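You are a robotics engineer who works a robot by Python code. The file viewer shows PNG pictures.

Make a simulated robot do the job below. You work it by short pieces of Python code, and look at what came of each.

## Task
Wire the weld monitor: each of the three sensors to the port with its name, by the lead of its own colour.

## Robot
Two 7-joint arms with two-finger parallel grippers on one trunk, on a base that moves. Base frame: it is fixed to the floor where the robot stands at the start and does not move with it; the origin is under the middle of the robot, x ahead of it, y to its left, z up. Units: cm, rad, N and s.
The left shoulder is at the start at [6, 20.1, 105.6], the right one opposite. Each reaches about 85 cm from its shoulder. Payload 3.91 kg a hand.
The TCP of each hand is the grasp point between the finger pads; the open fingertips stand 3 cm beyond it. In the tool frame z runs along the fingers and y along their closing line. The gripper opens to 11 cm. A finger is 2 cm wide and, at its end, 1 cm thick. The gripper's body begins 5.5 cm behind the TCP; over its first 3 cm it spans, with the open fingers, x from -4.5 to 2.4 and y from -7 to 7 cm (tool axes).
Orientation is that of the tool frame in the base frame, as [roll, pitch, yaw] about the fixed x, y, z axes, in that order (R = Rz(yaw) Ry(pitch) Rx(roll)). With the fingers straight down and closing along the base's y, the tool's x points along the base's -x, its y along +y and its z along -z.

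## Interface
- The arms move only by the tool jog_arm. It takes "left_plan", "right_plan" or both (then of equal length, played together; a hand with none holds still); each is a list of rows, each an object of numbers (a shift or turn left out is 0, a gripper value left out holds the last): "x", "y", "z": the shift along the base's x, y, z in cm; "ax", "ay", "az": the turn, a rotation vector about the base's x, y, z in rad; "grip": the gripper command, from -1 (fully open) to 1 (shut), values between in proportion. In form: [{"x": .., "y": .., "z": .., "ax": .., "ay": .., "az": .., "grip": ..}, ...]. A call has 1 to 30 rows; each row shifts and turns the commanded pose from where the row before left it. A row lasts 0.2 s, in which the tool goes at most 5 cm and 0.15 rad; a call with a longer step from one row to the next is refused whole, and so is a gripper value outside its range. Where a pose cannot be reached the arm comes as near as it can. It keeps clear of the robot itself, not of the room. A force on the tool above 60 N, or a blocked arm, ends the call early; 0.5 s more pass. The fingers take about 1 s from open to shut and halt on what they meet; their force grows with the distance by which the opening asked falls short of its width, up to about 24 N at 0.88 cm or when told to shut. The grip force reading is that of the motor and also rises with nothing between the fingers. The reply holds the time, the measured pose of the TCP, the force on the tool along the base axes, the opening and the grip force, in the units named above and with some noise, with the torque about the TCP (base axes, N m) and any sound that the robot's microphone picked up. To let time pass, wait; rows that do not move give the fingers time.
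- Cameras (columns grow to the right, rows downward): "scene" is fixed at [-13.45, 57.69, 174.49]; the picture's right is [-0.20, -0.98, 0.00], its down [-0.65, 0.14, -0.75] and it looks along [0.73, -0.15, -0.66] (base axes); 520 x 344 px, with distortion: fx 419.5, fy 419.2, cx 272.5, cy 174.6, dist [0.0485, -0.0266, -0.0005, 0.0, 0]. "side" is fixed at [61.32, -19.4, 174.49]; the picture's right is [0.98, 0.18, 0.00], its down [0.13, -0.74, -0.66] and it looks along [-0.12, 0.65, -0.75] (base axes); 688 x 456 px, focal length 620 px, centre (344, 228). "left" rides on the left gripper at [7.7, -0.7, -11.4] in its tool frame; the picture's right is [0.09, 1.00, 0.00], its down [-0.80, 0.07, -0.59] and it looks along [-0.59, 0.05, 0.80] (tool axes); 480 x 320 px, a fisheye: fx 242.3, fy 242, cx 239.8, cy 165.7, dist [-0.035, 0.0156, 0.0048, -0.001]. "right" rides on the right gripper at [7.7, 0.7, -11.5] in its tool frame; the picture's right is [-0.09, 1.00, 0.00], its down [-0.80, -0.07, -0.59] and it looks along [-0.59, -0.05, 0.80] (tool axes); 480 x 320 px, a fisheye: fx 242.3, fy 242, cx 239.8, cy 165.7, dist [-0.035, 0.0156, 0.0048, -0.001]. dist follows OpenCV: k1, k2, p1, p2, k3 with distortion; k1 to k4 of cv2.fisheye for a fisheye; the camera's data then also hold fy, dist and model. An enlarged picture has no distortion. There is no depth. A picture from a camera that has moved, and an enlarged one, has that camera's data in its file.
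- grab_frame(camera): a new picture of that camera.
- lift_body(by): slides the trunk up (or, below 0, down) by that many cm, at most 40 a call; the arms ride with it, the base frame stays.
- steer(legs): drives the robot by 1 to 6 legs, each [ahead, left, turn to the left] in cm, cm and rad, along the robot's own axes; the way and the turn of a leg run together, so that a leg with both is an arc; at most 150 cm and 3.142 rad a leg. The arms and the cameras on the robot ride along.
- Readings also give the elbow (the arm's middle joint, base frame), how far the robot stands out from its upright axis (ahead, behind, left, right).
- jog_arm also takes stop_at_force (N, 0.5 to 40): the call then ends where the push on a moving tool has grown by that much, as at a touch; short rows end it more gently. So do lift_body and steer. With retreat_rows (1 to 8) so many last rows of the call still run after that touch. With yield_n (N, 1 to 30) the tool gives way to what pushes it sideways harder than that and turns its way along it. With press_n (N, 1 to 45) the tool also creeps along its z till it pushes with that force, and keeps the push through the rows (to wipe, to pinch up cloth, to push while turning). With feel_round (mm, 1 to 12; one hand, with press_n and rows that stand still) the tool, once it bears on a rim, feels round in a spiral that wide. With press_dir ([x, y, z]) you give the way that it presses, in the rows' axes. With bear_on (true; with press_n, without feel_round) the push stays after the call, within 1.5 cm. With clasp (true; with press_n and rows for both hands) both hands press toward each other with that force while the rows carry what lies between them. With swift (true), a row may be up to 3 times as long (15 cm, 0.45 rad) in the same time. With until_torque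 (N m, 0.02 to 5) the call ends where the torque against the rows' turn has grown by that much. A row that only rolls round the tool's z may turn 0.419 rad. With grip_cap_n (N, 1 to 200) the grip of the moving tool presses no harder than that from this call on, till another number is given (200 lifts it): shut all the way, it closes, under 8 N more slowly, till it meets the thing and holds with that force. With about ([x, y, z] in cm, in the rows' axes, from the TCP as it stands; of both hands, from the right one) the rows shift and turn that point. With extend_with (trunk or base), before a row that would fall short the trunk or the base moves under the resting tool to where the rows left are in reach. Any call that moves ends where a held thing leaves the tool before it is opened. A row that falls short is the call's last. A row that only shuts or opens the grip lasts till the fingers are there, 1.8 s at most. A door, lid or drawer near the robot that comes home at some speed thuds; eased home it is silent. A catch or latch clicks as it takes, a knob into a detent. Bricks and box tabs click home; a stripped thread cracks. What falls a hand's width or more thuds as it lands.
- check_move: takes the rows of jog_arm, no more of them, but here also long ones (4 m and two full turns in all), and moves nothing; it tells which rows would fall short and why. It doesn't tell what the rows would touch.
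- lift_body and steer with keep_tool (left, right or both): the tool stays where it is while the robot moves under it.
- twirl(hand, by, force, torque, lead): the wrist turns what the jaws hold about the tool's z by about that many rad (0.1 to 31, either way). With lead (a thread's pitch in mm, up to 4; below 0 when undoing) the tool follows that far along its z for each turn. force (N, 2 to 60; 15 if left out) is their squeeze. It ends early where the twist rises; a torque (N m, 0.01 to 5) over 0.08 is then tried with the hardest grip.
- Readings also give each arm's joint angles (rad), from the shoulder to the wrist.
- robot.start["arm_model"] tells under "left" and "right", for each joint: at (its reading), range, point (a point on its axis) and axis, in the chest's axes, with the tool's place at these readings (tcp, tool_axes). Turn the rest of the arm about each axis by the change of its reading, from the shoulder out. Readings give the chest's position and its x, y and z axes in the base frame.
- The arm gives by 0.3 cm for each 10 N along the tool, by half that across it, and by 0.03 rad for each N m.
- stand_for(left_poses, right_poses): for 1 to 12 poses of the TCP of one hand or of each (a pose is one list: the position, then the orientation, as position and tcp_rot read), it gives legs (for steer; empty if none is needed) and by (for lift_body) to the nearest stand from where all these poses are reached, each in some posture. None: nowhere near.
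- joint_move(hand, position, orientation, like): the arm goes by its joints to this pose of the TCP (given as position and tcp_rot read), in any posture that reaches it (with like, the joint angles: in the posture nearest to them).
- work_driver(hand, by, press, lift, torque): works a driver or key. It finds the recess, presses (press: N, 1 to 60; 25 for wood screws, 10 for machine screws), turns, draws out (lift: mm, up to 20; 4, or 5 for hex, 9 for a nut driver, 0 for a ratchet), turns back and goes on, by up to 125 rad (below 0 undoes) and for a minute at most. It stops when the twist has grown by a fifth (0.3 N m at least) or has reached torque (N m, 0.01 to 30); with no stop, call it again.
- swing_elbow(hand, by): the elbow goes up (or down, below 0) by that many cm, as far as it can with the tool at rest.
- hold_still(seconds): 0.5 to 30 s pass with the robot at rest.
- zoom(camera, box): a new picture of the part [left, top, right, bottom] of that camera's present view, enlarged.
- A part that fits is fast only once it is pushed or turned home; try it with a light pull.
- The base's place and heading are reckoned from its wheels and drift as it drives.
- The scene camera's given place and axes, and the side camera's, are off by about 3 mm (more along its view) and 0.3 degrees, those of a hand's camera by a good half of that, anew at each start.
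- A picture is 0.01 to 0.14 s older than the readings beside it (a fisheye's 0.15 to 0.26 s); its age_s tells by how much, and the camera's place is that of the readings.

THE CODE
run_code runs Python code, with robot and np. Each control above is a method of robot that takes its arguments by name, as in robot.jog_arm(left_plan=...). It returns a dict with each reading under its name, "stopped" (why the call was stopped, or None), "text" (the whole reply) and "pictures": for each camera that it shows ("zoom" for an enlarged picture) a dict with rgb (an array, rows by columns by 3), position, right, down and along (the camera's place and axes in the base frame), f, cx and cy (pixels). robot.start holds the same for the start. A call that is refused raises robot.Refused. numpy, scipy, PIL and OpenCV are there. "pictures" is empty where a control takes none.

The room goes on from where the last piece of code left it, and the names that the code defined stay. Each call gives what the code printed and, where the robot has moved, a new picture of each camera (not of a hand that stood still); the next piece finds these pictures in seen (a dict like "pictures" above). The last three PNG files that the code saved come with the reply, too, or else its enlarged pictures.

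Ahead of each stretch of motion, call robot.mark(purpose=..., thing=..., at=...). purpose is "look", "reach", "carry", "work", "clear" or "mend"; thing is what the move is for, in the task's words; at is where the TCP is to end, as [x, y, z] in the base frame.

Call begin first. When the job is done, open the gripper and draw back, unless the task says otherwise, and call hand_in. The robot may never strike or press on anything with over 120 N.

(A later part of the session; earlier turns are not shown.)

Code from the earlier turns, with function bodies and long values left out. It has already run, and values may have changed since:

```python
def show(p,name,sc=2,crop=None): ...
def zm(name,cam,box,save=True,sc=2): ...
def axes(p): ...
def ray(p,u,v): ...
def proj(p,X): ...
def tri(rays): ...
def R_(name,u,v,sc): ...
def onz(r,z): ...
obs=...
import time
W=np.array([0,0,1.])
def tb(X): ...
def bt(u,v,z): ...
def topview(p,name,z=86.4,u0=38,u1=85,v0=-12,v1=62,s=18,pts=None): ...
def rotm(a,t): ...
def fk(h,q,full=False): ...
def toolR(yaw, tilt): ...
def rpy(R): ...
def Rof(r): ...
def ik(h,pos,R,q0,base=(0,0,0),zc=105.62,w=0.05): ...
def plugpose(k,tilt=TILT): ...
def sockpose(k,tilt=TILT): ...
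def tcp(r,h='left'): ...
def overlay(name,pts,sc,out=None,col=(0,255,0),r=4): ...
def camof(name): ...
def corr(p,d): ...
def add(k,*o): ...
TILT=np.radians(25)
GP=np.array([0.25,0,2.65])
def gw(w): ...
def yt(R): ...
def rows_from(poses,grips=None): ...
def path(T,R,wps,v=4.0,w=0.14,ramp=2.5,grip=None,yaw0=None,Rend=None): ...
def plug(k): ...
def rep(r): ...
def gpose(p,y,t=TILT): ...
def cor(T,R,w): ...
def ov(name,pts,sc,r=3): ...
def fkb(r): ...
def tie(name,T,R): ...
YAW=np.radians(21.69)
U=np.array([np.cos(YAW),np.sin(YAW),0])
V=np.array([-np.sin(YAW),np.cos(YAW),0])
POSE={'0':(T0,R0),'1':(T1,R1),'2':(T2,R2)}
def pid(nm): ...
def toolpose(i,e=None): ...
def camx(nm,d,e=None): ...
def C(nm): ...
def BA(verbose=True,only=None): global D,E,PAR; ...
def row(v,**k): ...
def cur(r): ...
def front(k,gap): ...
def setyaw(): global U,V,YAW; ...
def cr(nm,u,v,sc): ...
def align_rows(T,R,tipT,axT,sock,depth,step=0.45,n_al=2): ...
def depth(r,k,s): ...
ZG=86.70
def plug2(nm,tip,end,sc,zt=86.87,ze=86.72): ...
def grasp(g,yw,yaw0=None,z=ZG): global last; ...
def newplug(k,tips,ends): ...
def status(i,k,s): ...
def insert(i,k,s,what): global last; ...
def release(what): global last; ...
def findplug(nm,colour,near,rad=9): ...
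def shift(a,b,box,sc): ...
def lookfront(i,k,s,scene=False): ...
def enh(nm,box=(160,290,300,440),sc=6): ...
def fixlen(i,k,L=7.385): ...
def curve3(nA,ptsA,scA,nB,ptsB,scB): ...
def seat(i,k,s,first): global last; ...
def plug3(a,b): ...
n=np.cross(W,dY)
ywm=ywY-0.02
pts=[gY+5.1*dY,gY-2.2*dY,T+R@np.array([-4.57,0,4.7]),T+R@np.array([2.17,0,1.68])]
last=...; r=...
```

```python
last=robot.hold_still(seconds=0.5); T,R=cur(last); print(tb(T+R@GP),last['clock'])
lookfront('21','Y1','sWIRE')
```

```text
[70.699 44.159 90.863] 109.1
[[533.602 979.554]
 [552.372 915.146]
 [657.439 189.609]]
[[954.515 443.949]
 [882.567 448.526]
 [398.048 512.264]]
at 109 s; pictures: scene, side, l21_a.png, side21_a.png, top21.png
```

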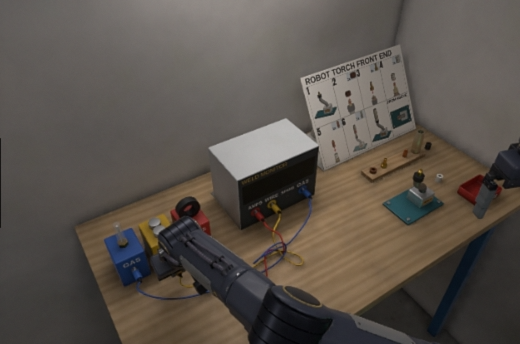

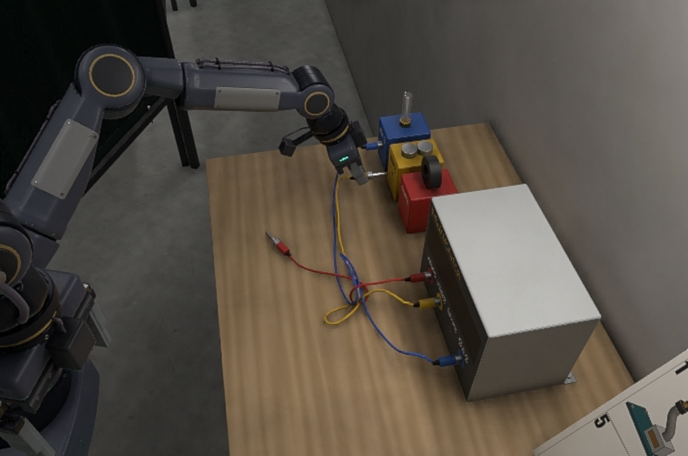

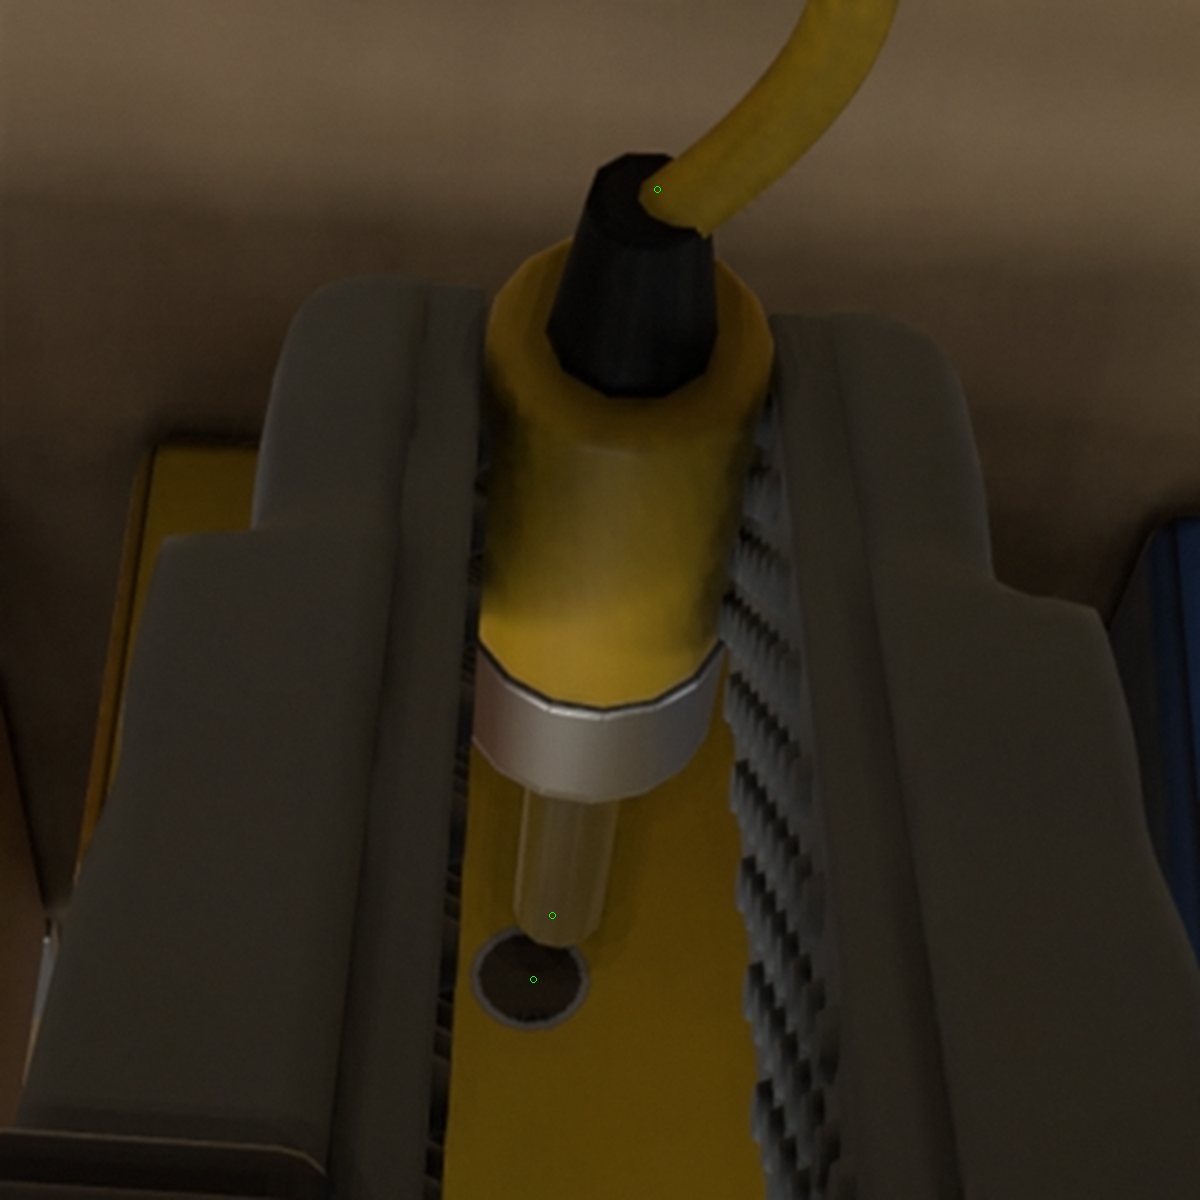

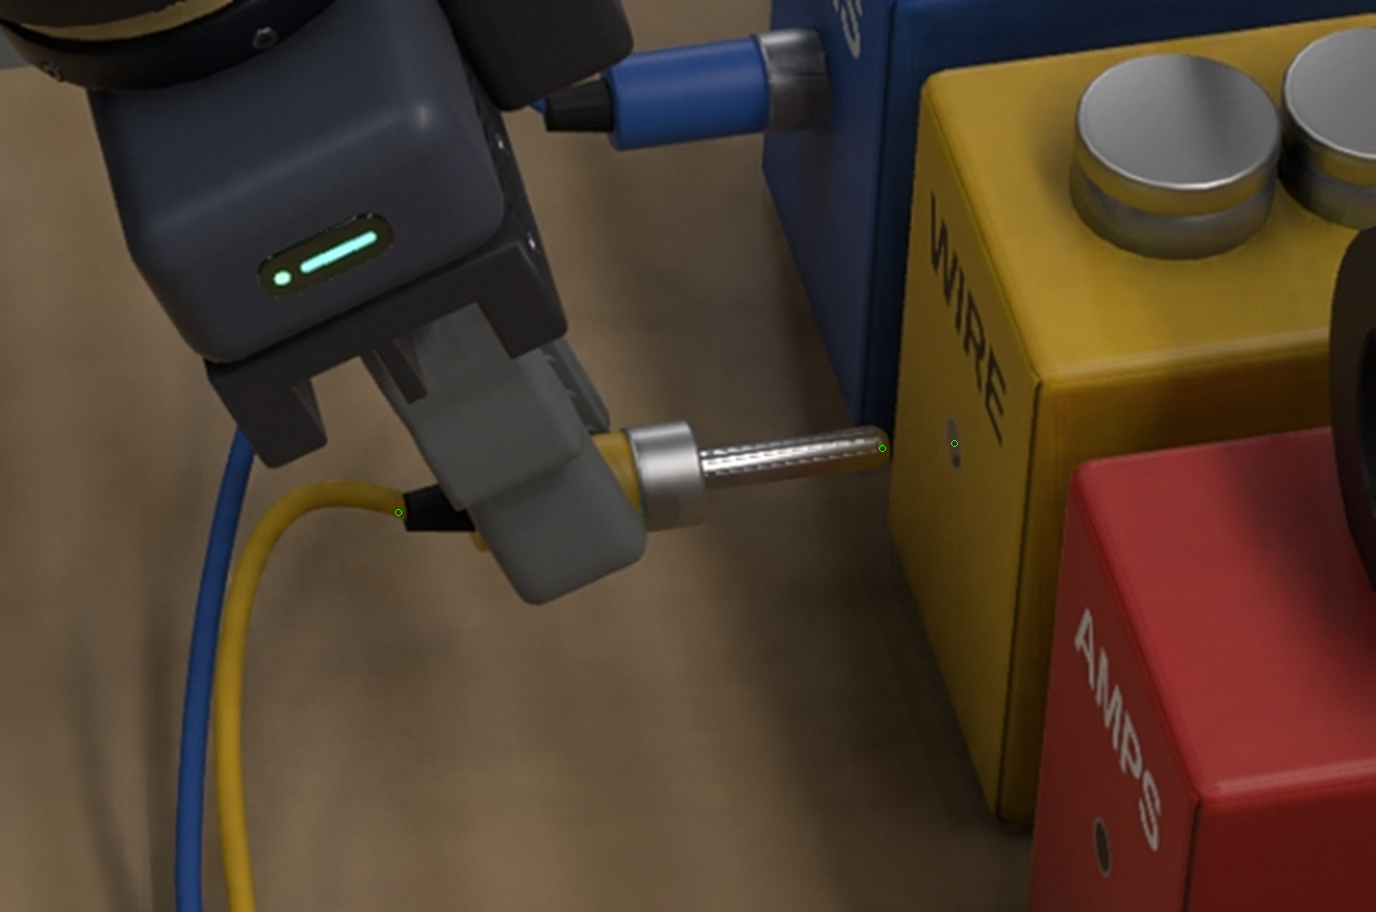

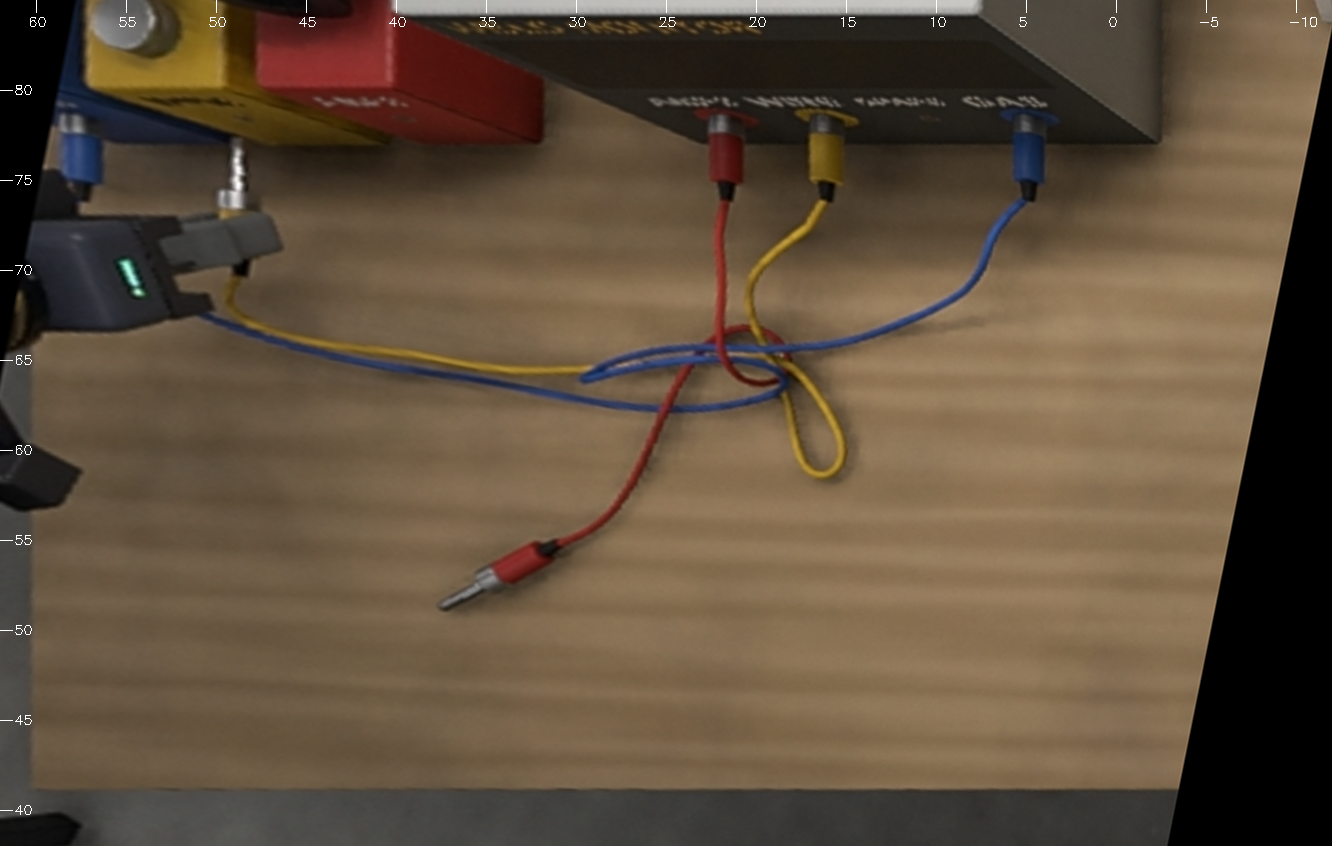

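```python
obs['mAMPS']=[o for o in obs['mAMPS'] if o[0]!='l15_a']
obs['Y2end']=[o for o in obs['Y2end'] if o[0]!='l2_a']; obs['Y2tip']=[o for o in obs['Y2tip'] if o[0]!='l2_a']
add('sWIRE',('l21_a',530.5,977,2.5),('side21_a',954,444,2)); add('sAMPS',('side21_a',1102,847,2))
newplug('Y1',[('l21_a',557,926,2.5),('side21_a',889,446,2)],[('l21_a',644,201,2.5),('side21_a',406,510,2)])
BA(only=['sWIRE','sAMPS']); setyaw()
a,b=status('21','Y1','sWIRE')
if abs(a-b).max()<0.08 and abs(a[1:]).max()<0.4:
    ok=insert('21','Y1','sWIRE','yellow lead into the WIRE sensor'); print(ok,last['clock'])
    zm('side22_a','side',[245,215,380,330],sc=2)
```

```text
hw,zs,zt,uf,yaw [ 0.077 90.908 86.171 77.028 21.683]
scene [-0.102  0.099 -0.193] [ 0.12   0.275 -0.085]
side [ 0.194 -0.083  0.411] [-0.121  0.12  -0.127]
left [-0.096 -0.081  0.432] [ 0.054 -0.032 -0.026]
right [-0.24   0.005 -0.012] [-0.049  0.077 -0.191]
pose 18 [-0.  0.  0.] [ 0. -0. -0.]
pose 19 [-0. -0.  0.] [-0.  0.  0.]
pose 20 [-0.  0.  0.] [ 0.  0. -0.]
pose 21 [0.028 0.025 0.013] [-0.003  0.009 -0.009]
sWIRE [55.318 69.35  90.908] [77.005 44.043 90.908]
sAMPS [58.459 61.462 90.916] [77.013 35.552 90.916]
tipY1 [-4.636  0.031  4.706]
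endY1 [ 2.111 -0.051  1.68 ]
tip-sock [-0.971  0.127  0.065] axis [ 7.395  0.031 -0.036] 7.395002554559023
direct [-0.967  0.125  0.056] [0.023 0.023] [0.002 0.002]
in None [1.482 0.012 0.085] [-2.84  -0.377  1.5  ]
home None [ 3.063 -0.047  0.095] [-15.983  -2.577   3.5  ] ['heard: snap']
pull 0.8553054340519688 [ 3.047 -0.004  0.077] [5.418 2.258 0.6  ] [4.924 2.045 0.69 ] []
True 113.5
at 114 s; pictures: scene, left, side, side22_a.png
```

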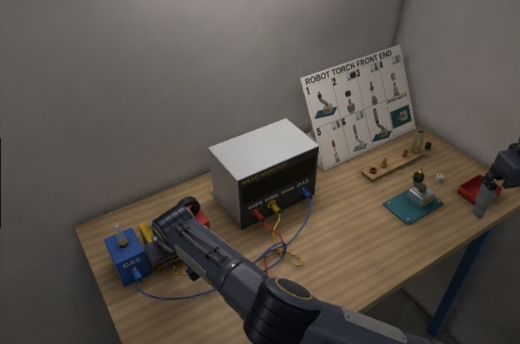

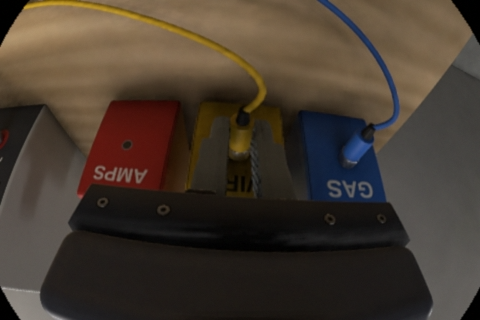

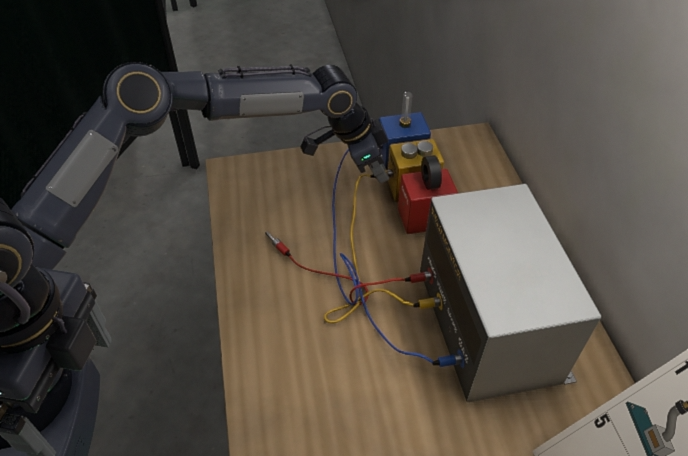

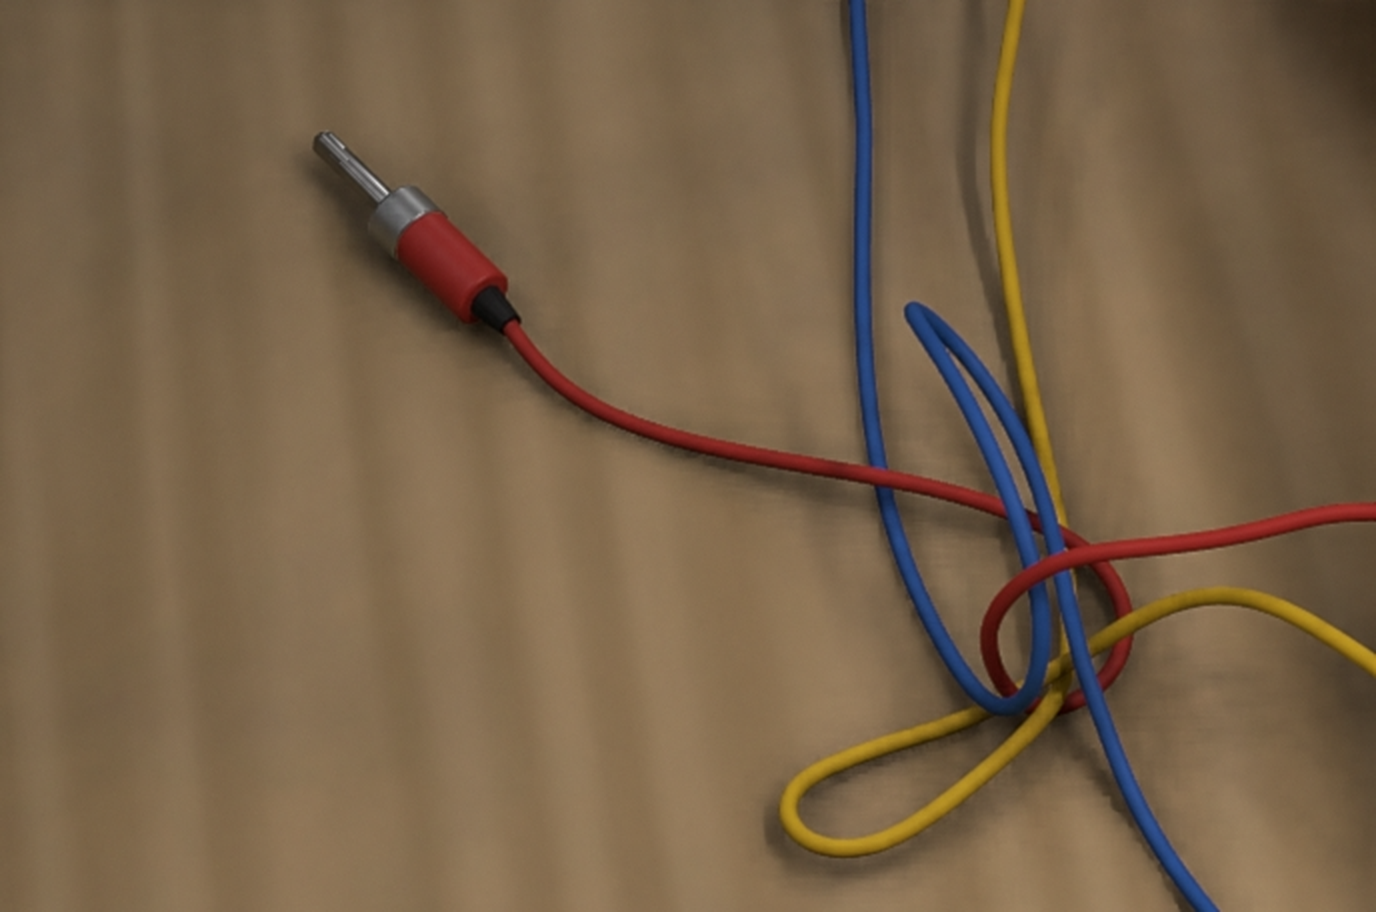

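```python
g,yw,d=plug2('side22_a',(319,136),(510,324),2); yw%=2*np.pi
pre=g+2.6*W-0.4*d
T,R=cur(last); g0=T+R@GP
rows,ps=path(T,R,[(g0-1.7*U+3.2*W,YAW+.1,TILT),(bt(62,38.5,94.5),YAW+1.15,TILT),(pre+1.5*W-0.3*d,yw-.2,TILT),(pre,yw,TILT)],v=3.0,w=0.14,ramp=2.2)
c=robot.check_move(left_plan=rows)['text']; print(len(rows),c)
if c.startswith('every'):
    release('yellow lead in the WIRE sensor')
    robot.mark(purpose='reach',thing='red lead, other plug',at=[float(x) for x in gpose(g,yw)[0]])
    r=robot.jog_arm(left_plan=rows+[{},{}]); rep(r); last=r
    POSE['23']=cur(r); T,R=POSE['23']; print(tb(T+R@GP),tb(pre))
    pts=[g+5.1*d,g-2.2*d]
    zm('l23_a','left',[180,55,300,175],save=False); print(ov('l23_a',pts,2))
    c=proj(seen['scene'],g)[0]
    zm('sc23_a','scene',[c[0]-40,c[1]-28,c[0]+40,c[1]+26],save=False); print(ov('sc23_a',pts,2.5))
```

```text
plug [53.701 32.747 86.7  ] yaw 141.1039820618603 len 7.358151879316103
18 every row is in reach
{'stopped': None, 'clock': 118.7, 'left_position': [38.77, 49.51, 91.69], 'left_tcp_rot': [3.139, 0.434, -0.681], 'left_contact_force': [0.4, 0.2, 0.3], 'left_mean force': [0.25, 0.26, 0.0], 'left_torque': [-0.01, 0.01, -0.01], 'left_grip_width': 3.37, 'left_gripper_force': 0.0, 'left_joint angles': [0.604, 0.555, 0.168, 1.562, -0.85, 1.241, 2.445], 'left_elbow': [20.67, 39.46, 129.15], 'robot x, y, heading': [-0.1, -0.01, 0.002], 'chest position': [0.17, 0.08, 105.66]}
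["left joints allow a turn about the tool's z of: [5.585, -0.698]"]
[53.876 32.433 89.209] [53.897 32.398 89.3  ]
[[458.502 741.802]
 [518.543 270.64 ]]
[[444.645 752.387]
 [694.662 331.49 ]]
at 119 s; pictures: scene, left, side, l23_a.png, sc23_a.png
```

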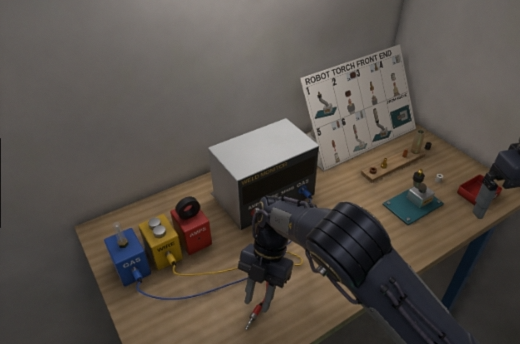

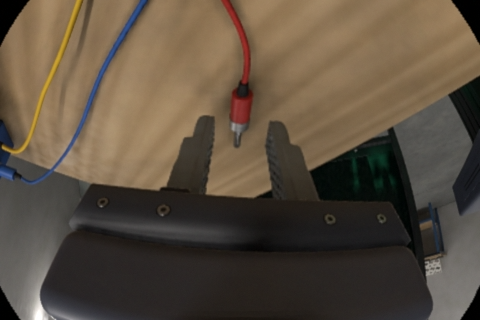

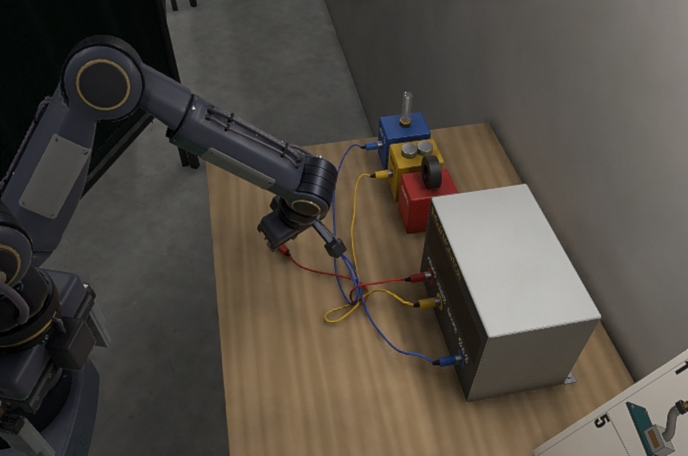

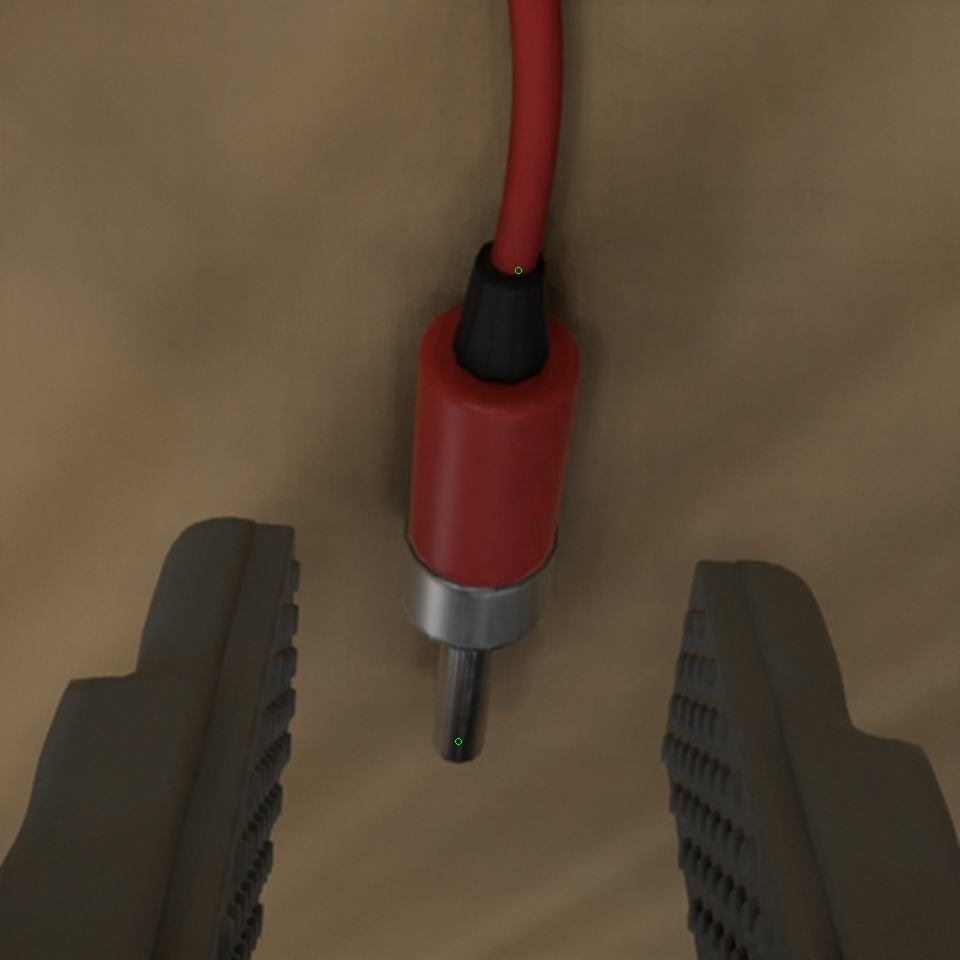

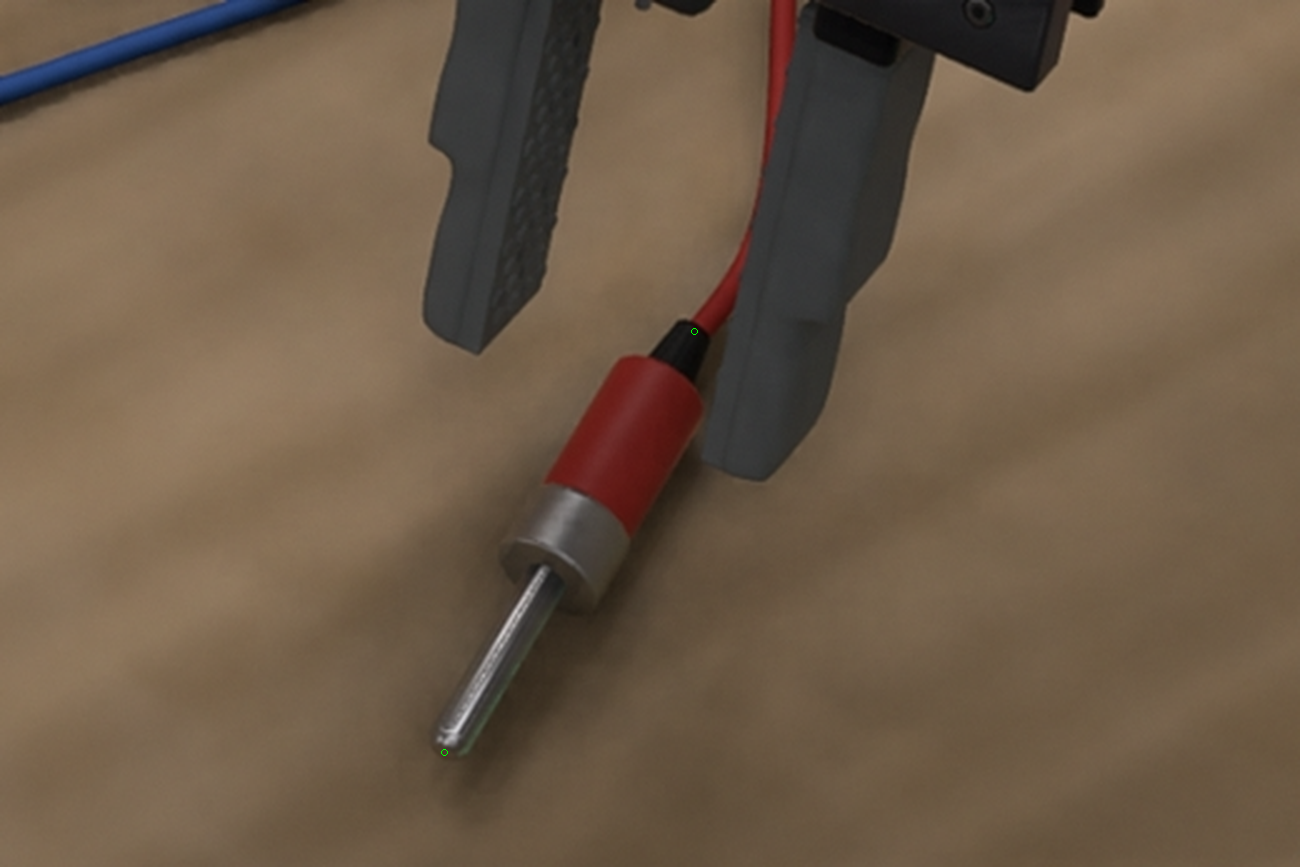

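```python
g,yw,d=plug2('l23_a',(458,750),(512,266),2); yw%=2*np.pi
ok=grasp(g,yw,z=ZG)
if ok:
    T,R=cur(last); g0=tb(T+R@GP); goal=front('sAMPS',1.3)
    rows,ps=path(T,R,[(bt(g0[0]+.8,g0[1]+.2,89.2),yw-0.15,TILT),(bt(61,35,92),YAW+1.2,TILT),(bt(67.5,35.4,91.8),YAW+.3,TILT-0.01),(goal,YAW-0.005,TILT-0.015)],v=1.0,w=0.12,ramp=1.5)
    c=robot.check_move(left_plan=rows[:30])['text']; print(len(rows),c)
    if c.startswith('every') and len(rows)<=28:
        robot.mark(purpose='carry',thing='red lead to the AMPS sensor',at=[float(x) for x in gpose(front('sAMPS',-2.9),YAW)[0]])
        r=robot.jog_arm(left_plan=rows+[{},{}],stop_at_force=5); rep(r); last=r
        T,R=cur(last); print(tb(T+R@GP),tb(goal),tb(r['left_contact_force']))
        lookfront('24','R1','sAMPS')
```

```text
plug [53.773 32.709 86.7  ] yaw 141.55270669000558 len 7.286903219607254
down None [53.763 32.668 86.709] [53.773 32.709 86.7  ] [-0.1, -0.4, 0.6]
grip 1.35 24.3 [0.8, 0.3, 1.2]
22 every row is in reach
{'stopped': None, 'clock': 129.6, 'left_position': [51.69, 58.89, 93.31], 'left_tcp_rot': [-3.137, 0.414, -2.765], 'left_contact_force': [0.6, -0.4, -0.1], 'left_mean force': [0.02, -0.21, -0.63], 'left_torque': [-0.04, -0.01, 0.02], 'left_grip_width': 1.35, 'left_gripper_force': 23.4, 'left_joint angles': [1.098, 0.696, 0.709, 1.271, -0.826, 0.792, 0.098], 'left_elbow': [15.86, 47.3, 123.38], 'robot x, y, heading': [-0.1, -0.01, 0.002], 'chest position': [0.16, 0.11, 105.7]}
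["left joints allow a turn about the tool's z of: [3.142, -4.014]"]
[70.623 35.577 90.848] [70.63  35.514 90.916] [ 0.41  -0.593 -0.1  ]
[[536.202 992.611]
 [552.24  917.296]
 [656.821 191.554]]
[[954.281 445.105]
 [874.073 454.829]
 [367.65  524.94 ]]
at 130 s; pictures: scene, left, side, l24_a.png, side24_a.png, top24.png
```

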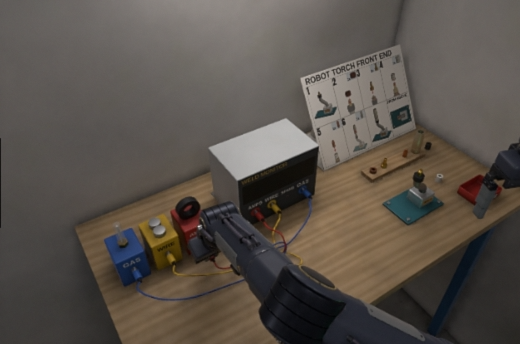

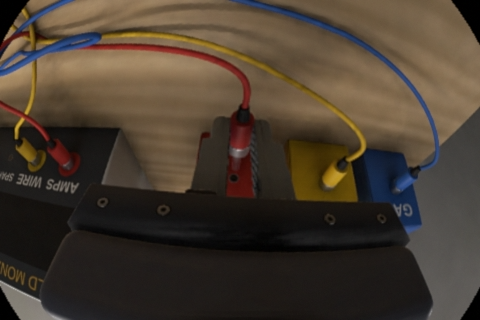

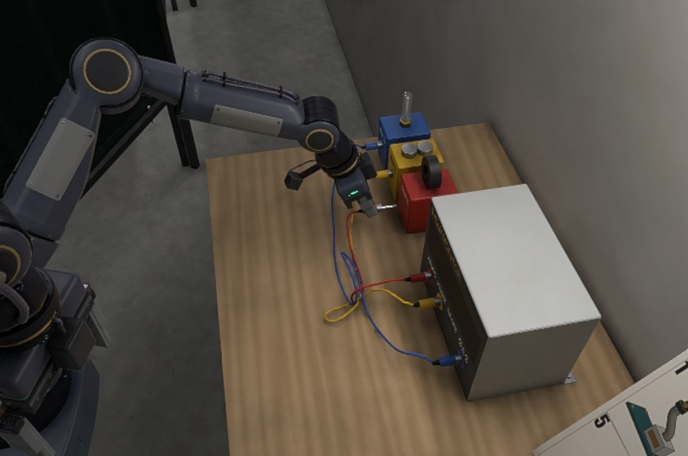

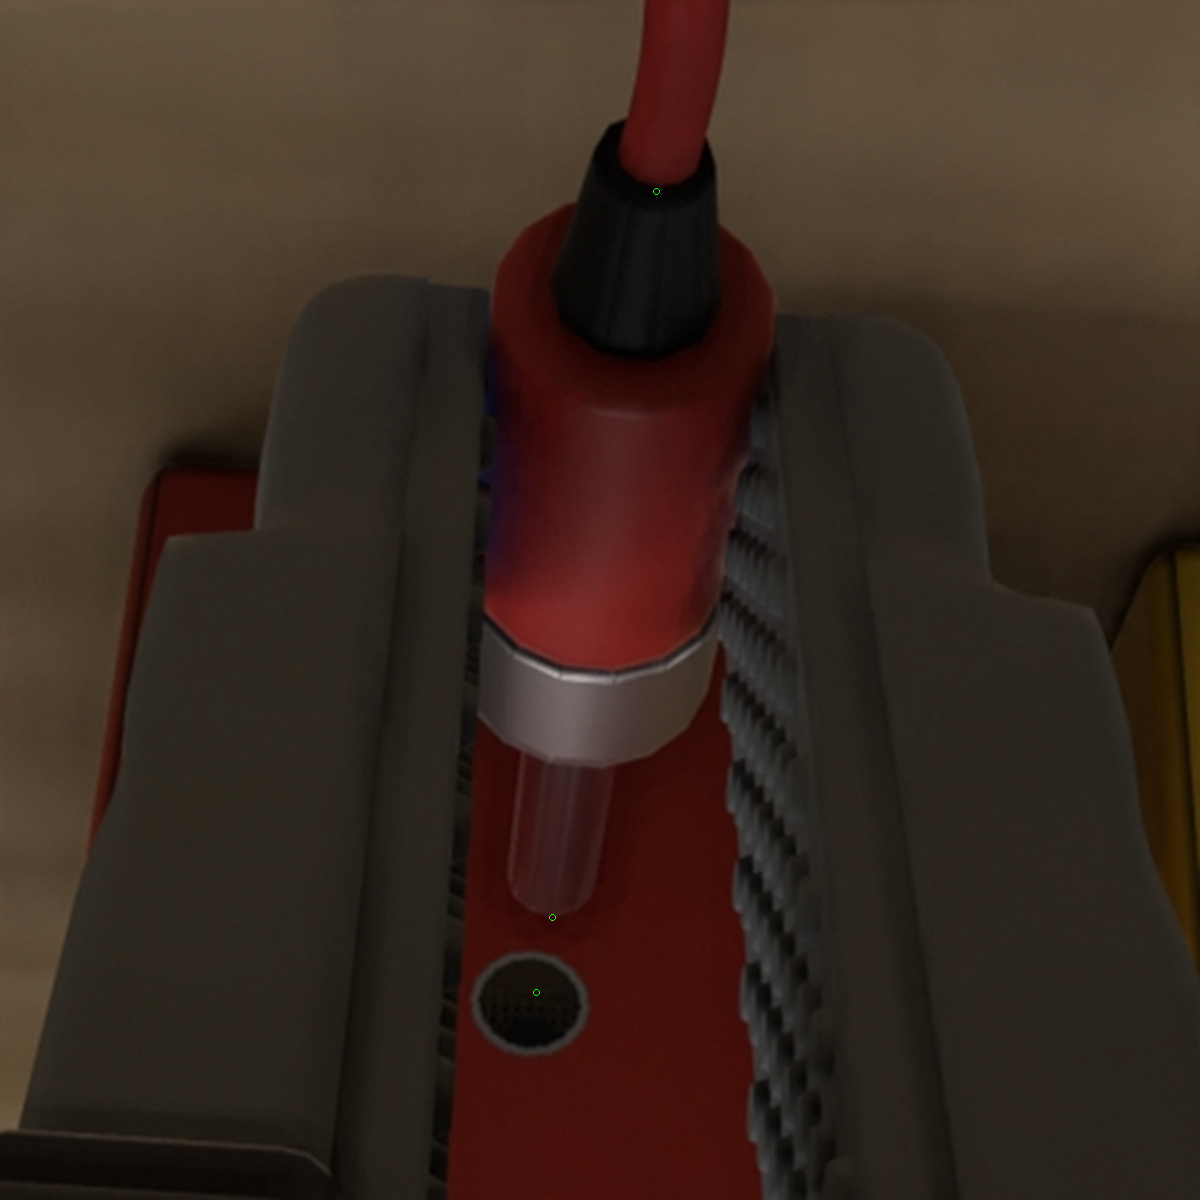

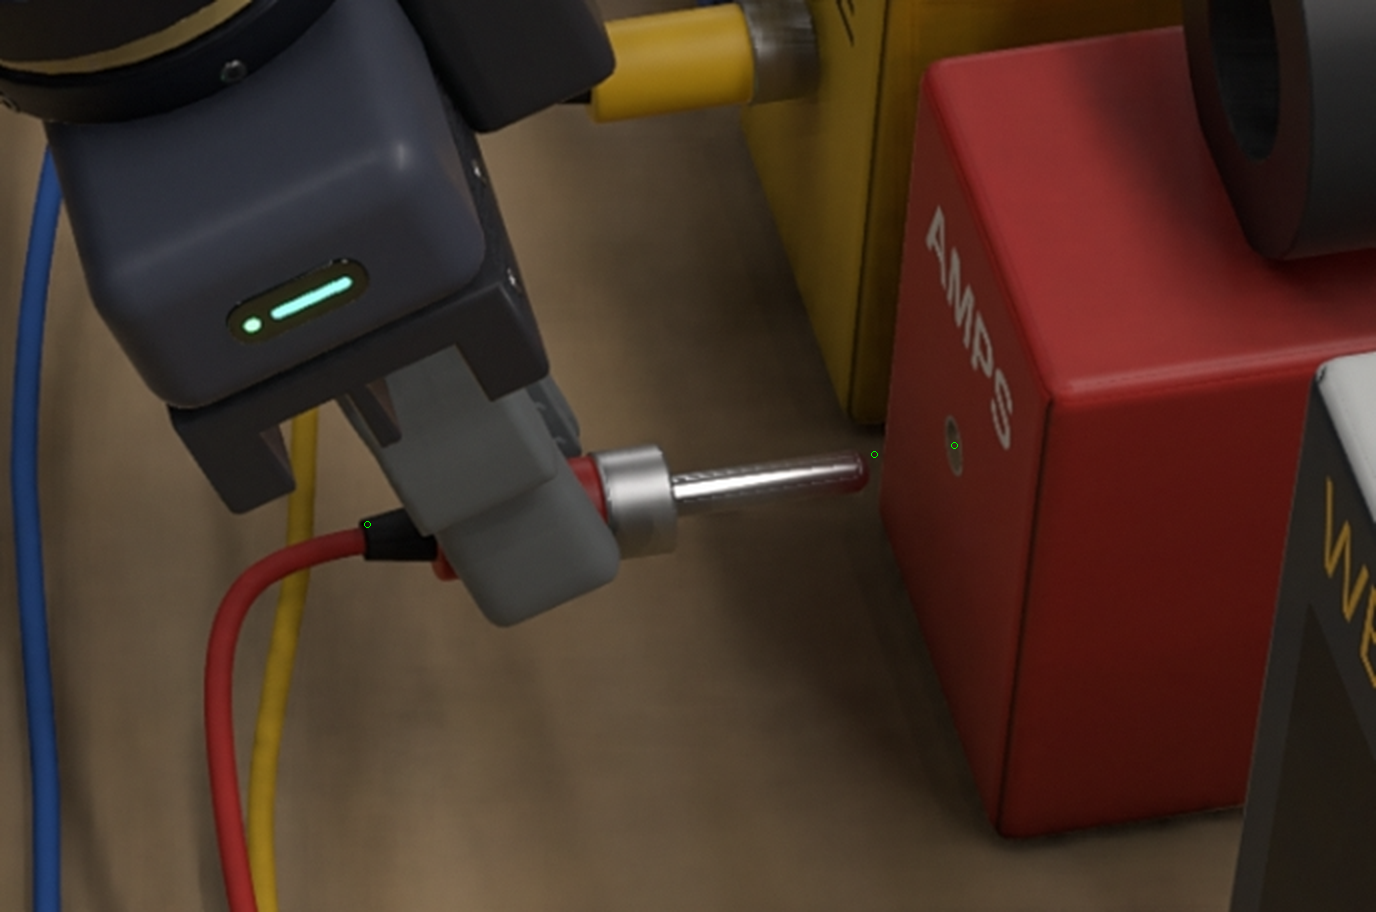

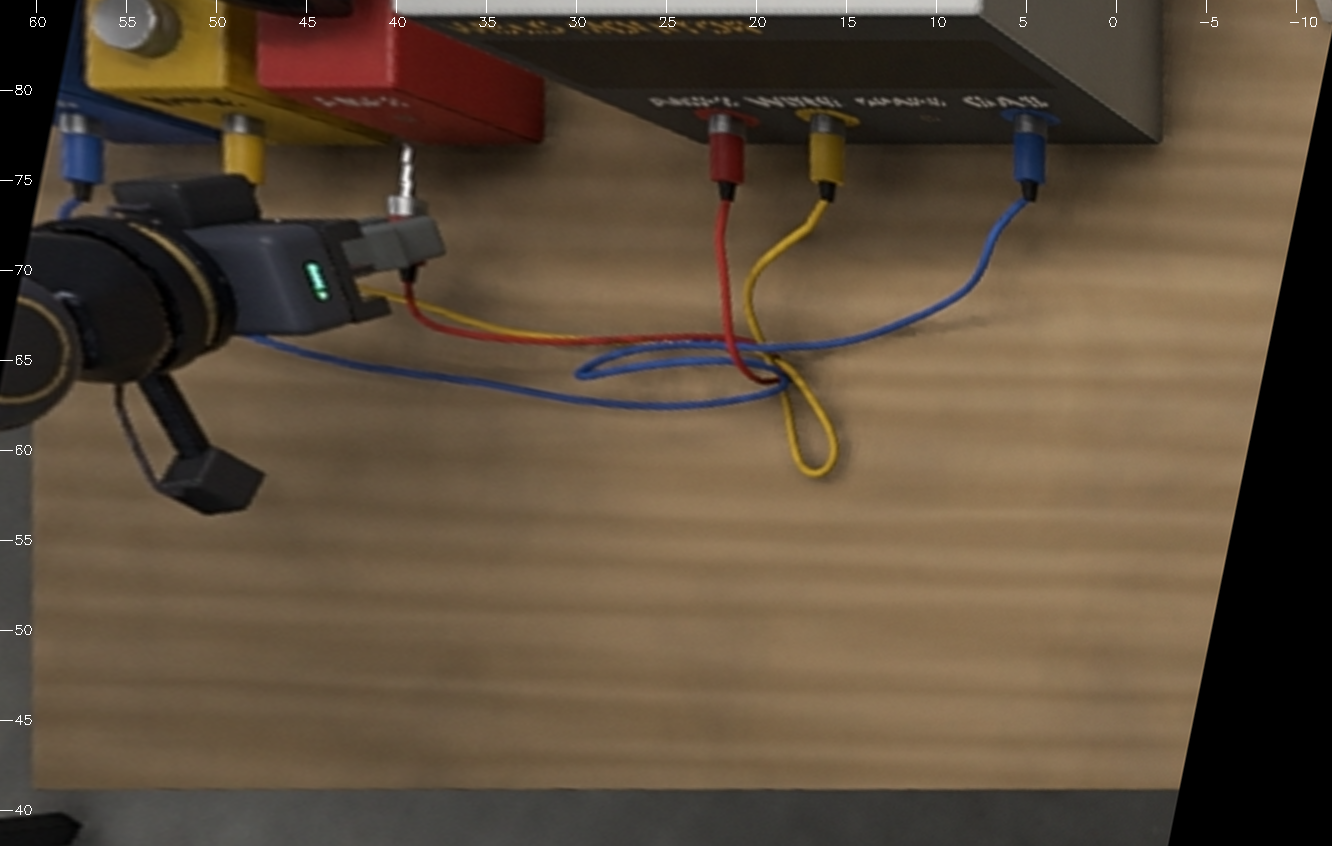

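```python
add('sAMPS',('l24_a',530,1003,2.5),('side24_a',954,445,2))
newplug('R1',[('l24_a',551,893,2.5),('side24_a',869,470,2)],[('l24_a',655,166,2.5),('side24_a',363,540,2)])
BA(only=['sAMPS']); setyaw()
a,b=status('24','R1','sAMPS')
if abs(a-b).max()<0.08 and abs(a[1:]).max()<0.45:
    ok=insert('24','R1','sAMPS','red lead into the AMPS sensor'); print(ok,last['clock'])
```

```text
hw,zs,zt,uf,yaw [ 0.08  90.914 86.176 77.04  21.654]
scene [-0.128  0.083 -0.208] [ 0.122  0.288 -0.063]
side [ 0.181 -0.07   0.397] [-0.111  0.14  -0.109]
left [-0.101 -0.089  0.41 ] [ 0.017 -0.017 -0.028]
right [-0.238  0.011 -0.015] [-0.048  0.072 -0.171]
pose 20 [-0.  0.  0.] [-0. -0.  0.]
pose 21 [0.013 0.018 0.038] [ 0.005 -0.01   0.003]
pose 23 [0. 0. 0.] [-0. -0. -0.]
pose 24 [-0.062 -0.007 -0.055] [ 0.004 -0.011  0.033]
sAMPS [58.489 61.461 90.922] [77.058 35.503 90.922]
tipR1 [-4.518 -0.02   4.916]
endR1 [ 2.223 -0.016  1.889]
tip-sock [-1.219  0.053 -0.284] axis [ 7.389 -0.024 -0.058] 7.389034430076383
direct [-1.214  0.052 -0.291] [0.014 0.014] [0.007 0.007]
in None [ 1.542  0.049 -0.013] [-2.787  0.568  0.2  ]
home None [ 2.945 -0.066 -0.11 ] [-17.675  -1.16    2.2  ] ['heard: snap']
pull 0.9246861875587484 [ 2.911  0.004 -0.047] [ 4.546  1.423 -0.4  ] [3.777 1.438 1.01 ] []
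True 134.1
at 134 s; pictures: scene, left, side
```

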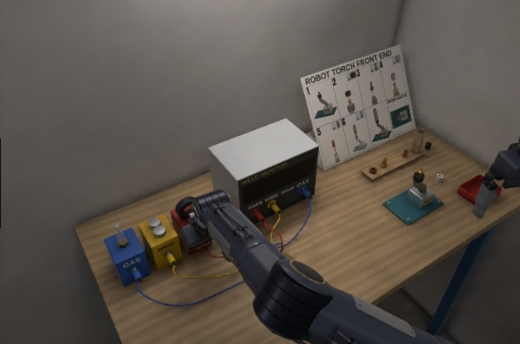

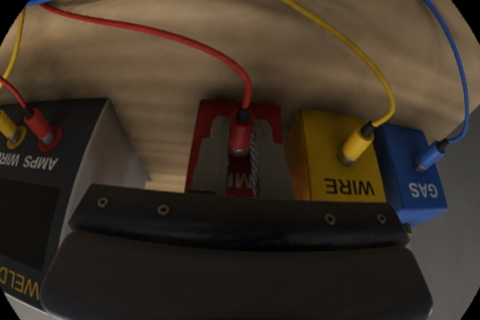

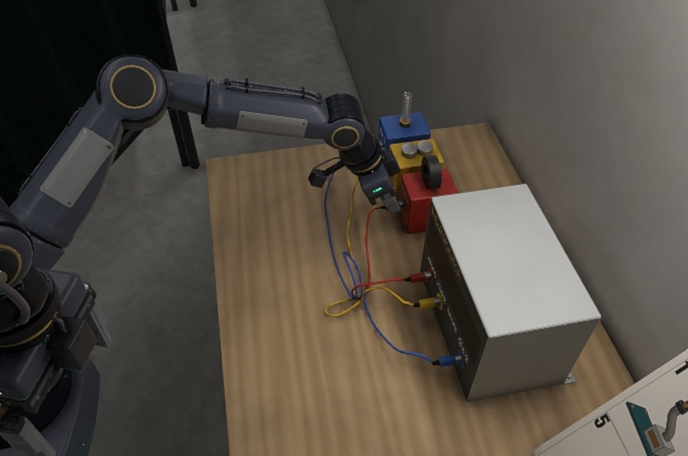

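```python
T,R=cur(last); g0=T+R@GP
rows,ps=path(T,R,[(g0-1.8*U+3.6*W,YAW,TILT),(bt(56,33,107),YAW,TILT*0.6)],v=3.5,w=0.14,ramp=2.2,grip=lambda f:gw(3.4) if f<0.2 else max(-1,gw(3.4)-(f-0.2)*2.4))
c=robot.check_move(left_plan=rows)['text']; print(len(rows),c)
robot.mark(purpose='clear',thing='red lead in the AMPS sensor',at=[float(x) for x in ps[-1][0]])
last=robot.jog_arm(left_plan=[row(0.15*U,grip=gw(3.4)),dict(grip=gw(3.4))])
last=robot.jog_arm(left_plan=rows+[{},{}]); rep(last)
zm('side25_a','side',[345,125,450,225],sc=2); zm('side25_b','side',[375,255,500,385],sc=2); zm('side25_c','side',[290,110,500,390],sc=2)
```

```text
10 every row is in reach
{'stopped': None, 'clock': 137.5, 'left_position': [39.45, 51.16, 109.59], 'left_tcp_rot': [-3.134, 0.255, -2.769], 'left_contact_force': [-0.5, 0.6, -0.2], 'left_mean force': [-0.47, -0.49, 0.19], 'left_torque': [-0.01, 0.01, 0.01], 'left_grip_width': 11.0, 'left_gripper_force': 0.1, 'left_joint angles': [1.382, 0.138, 0.897, 1.515, -0.393, 1.126, -0.089], 'left_elbow': [7.01, 35.6, 135.51], 'robot x, y, heading': [-0.1, -0.01, 0.002], 'chest position': [0.11, 0.07, 105.6]}
["left joints allow a turn about the tool's z of: [3.316, -3.142]"]
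at 138 s; pictures: scene, left, side, side25_a.png, side25_b.png, side25_c.png
```

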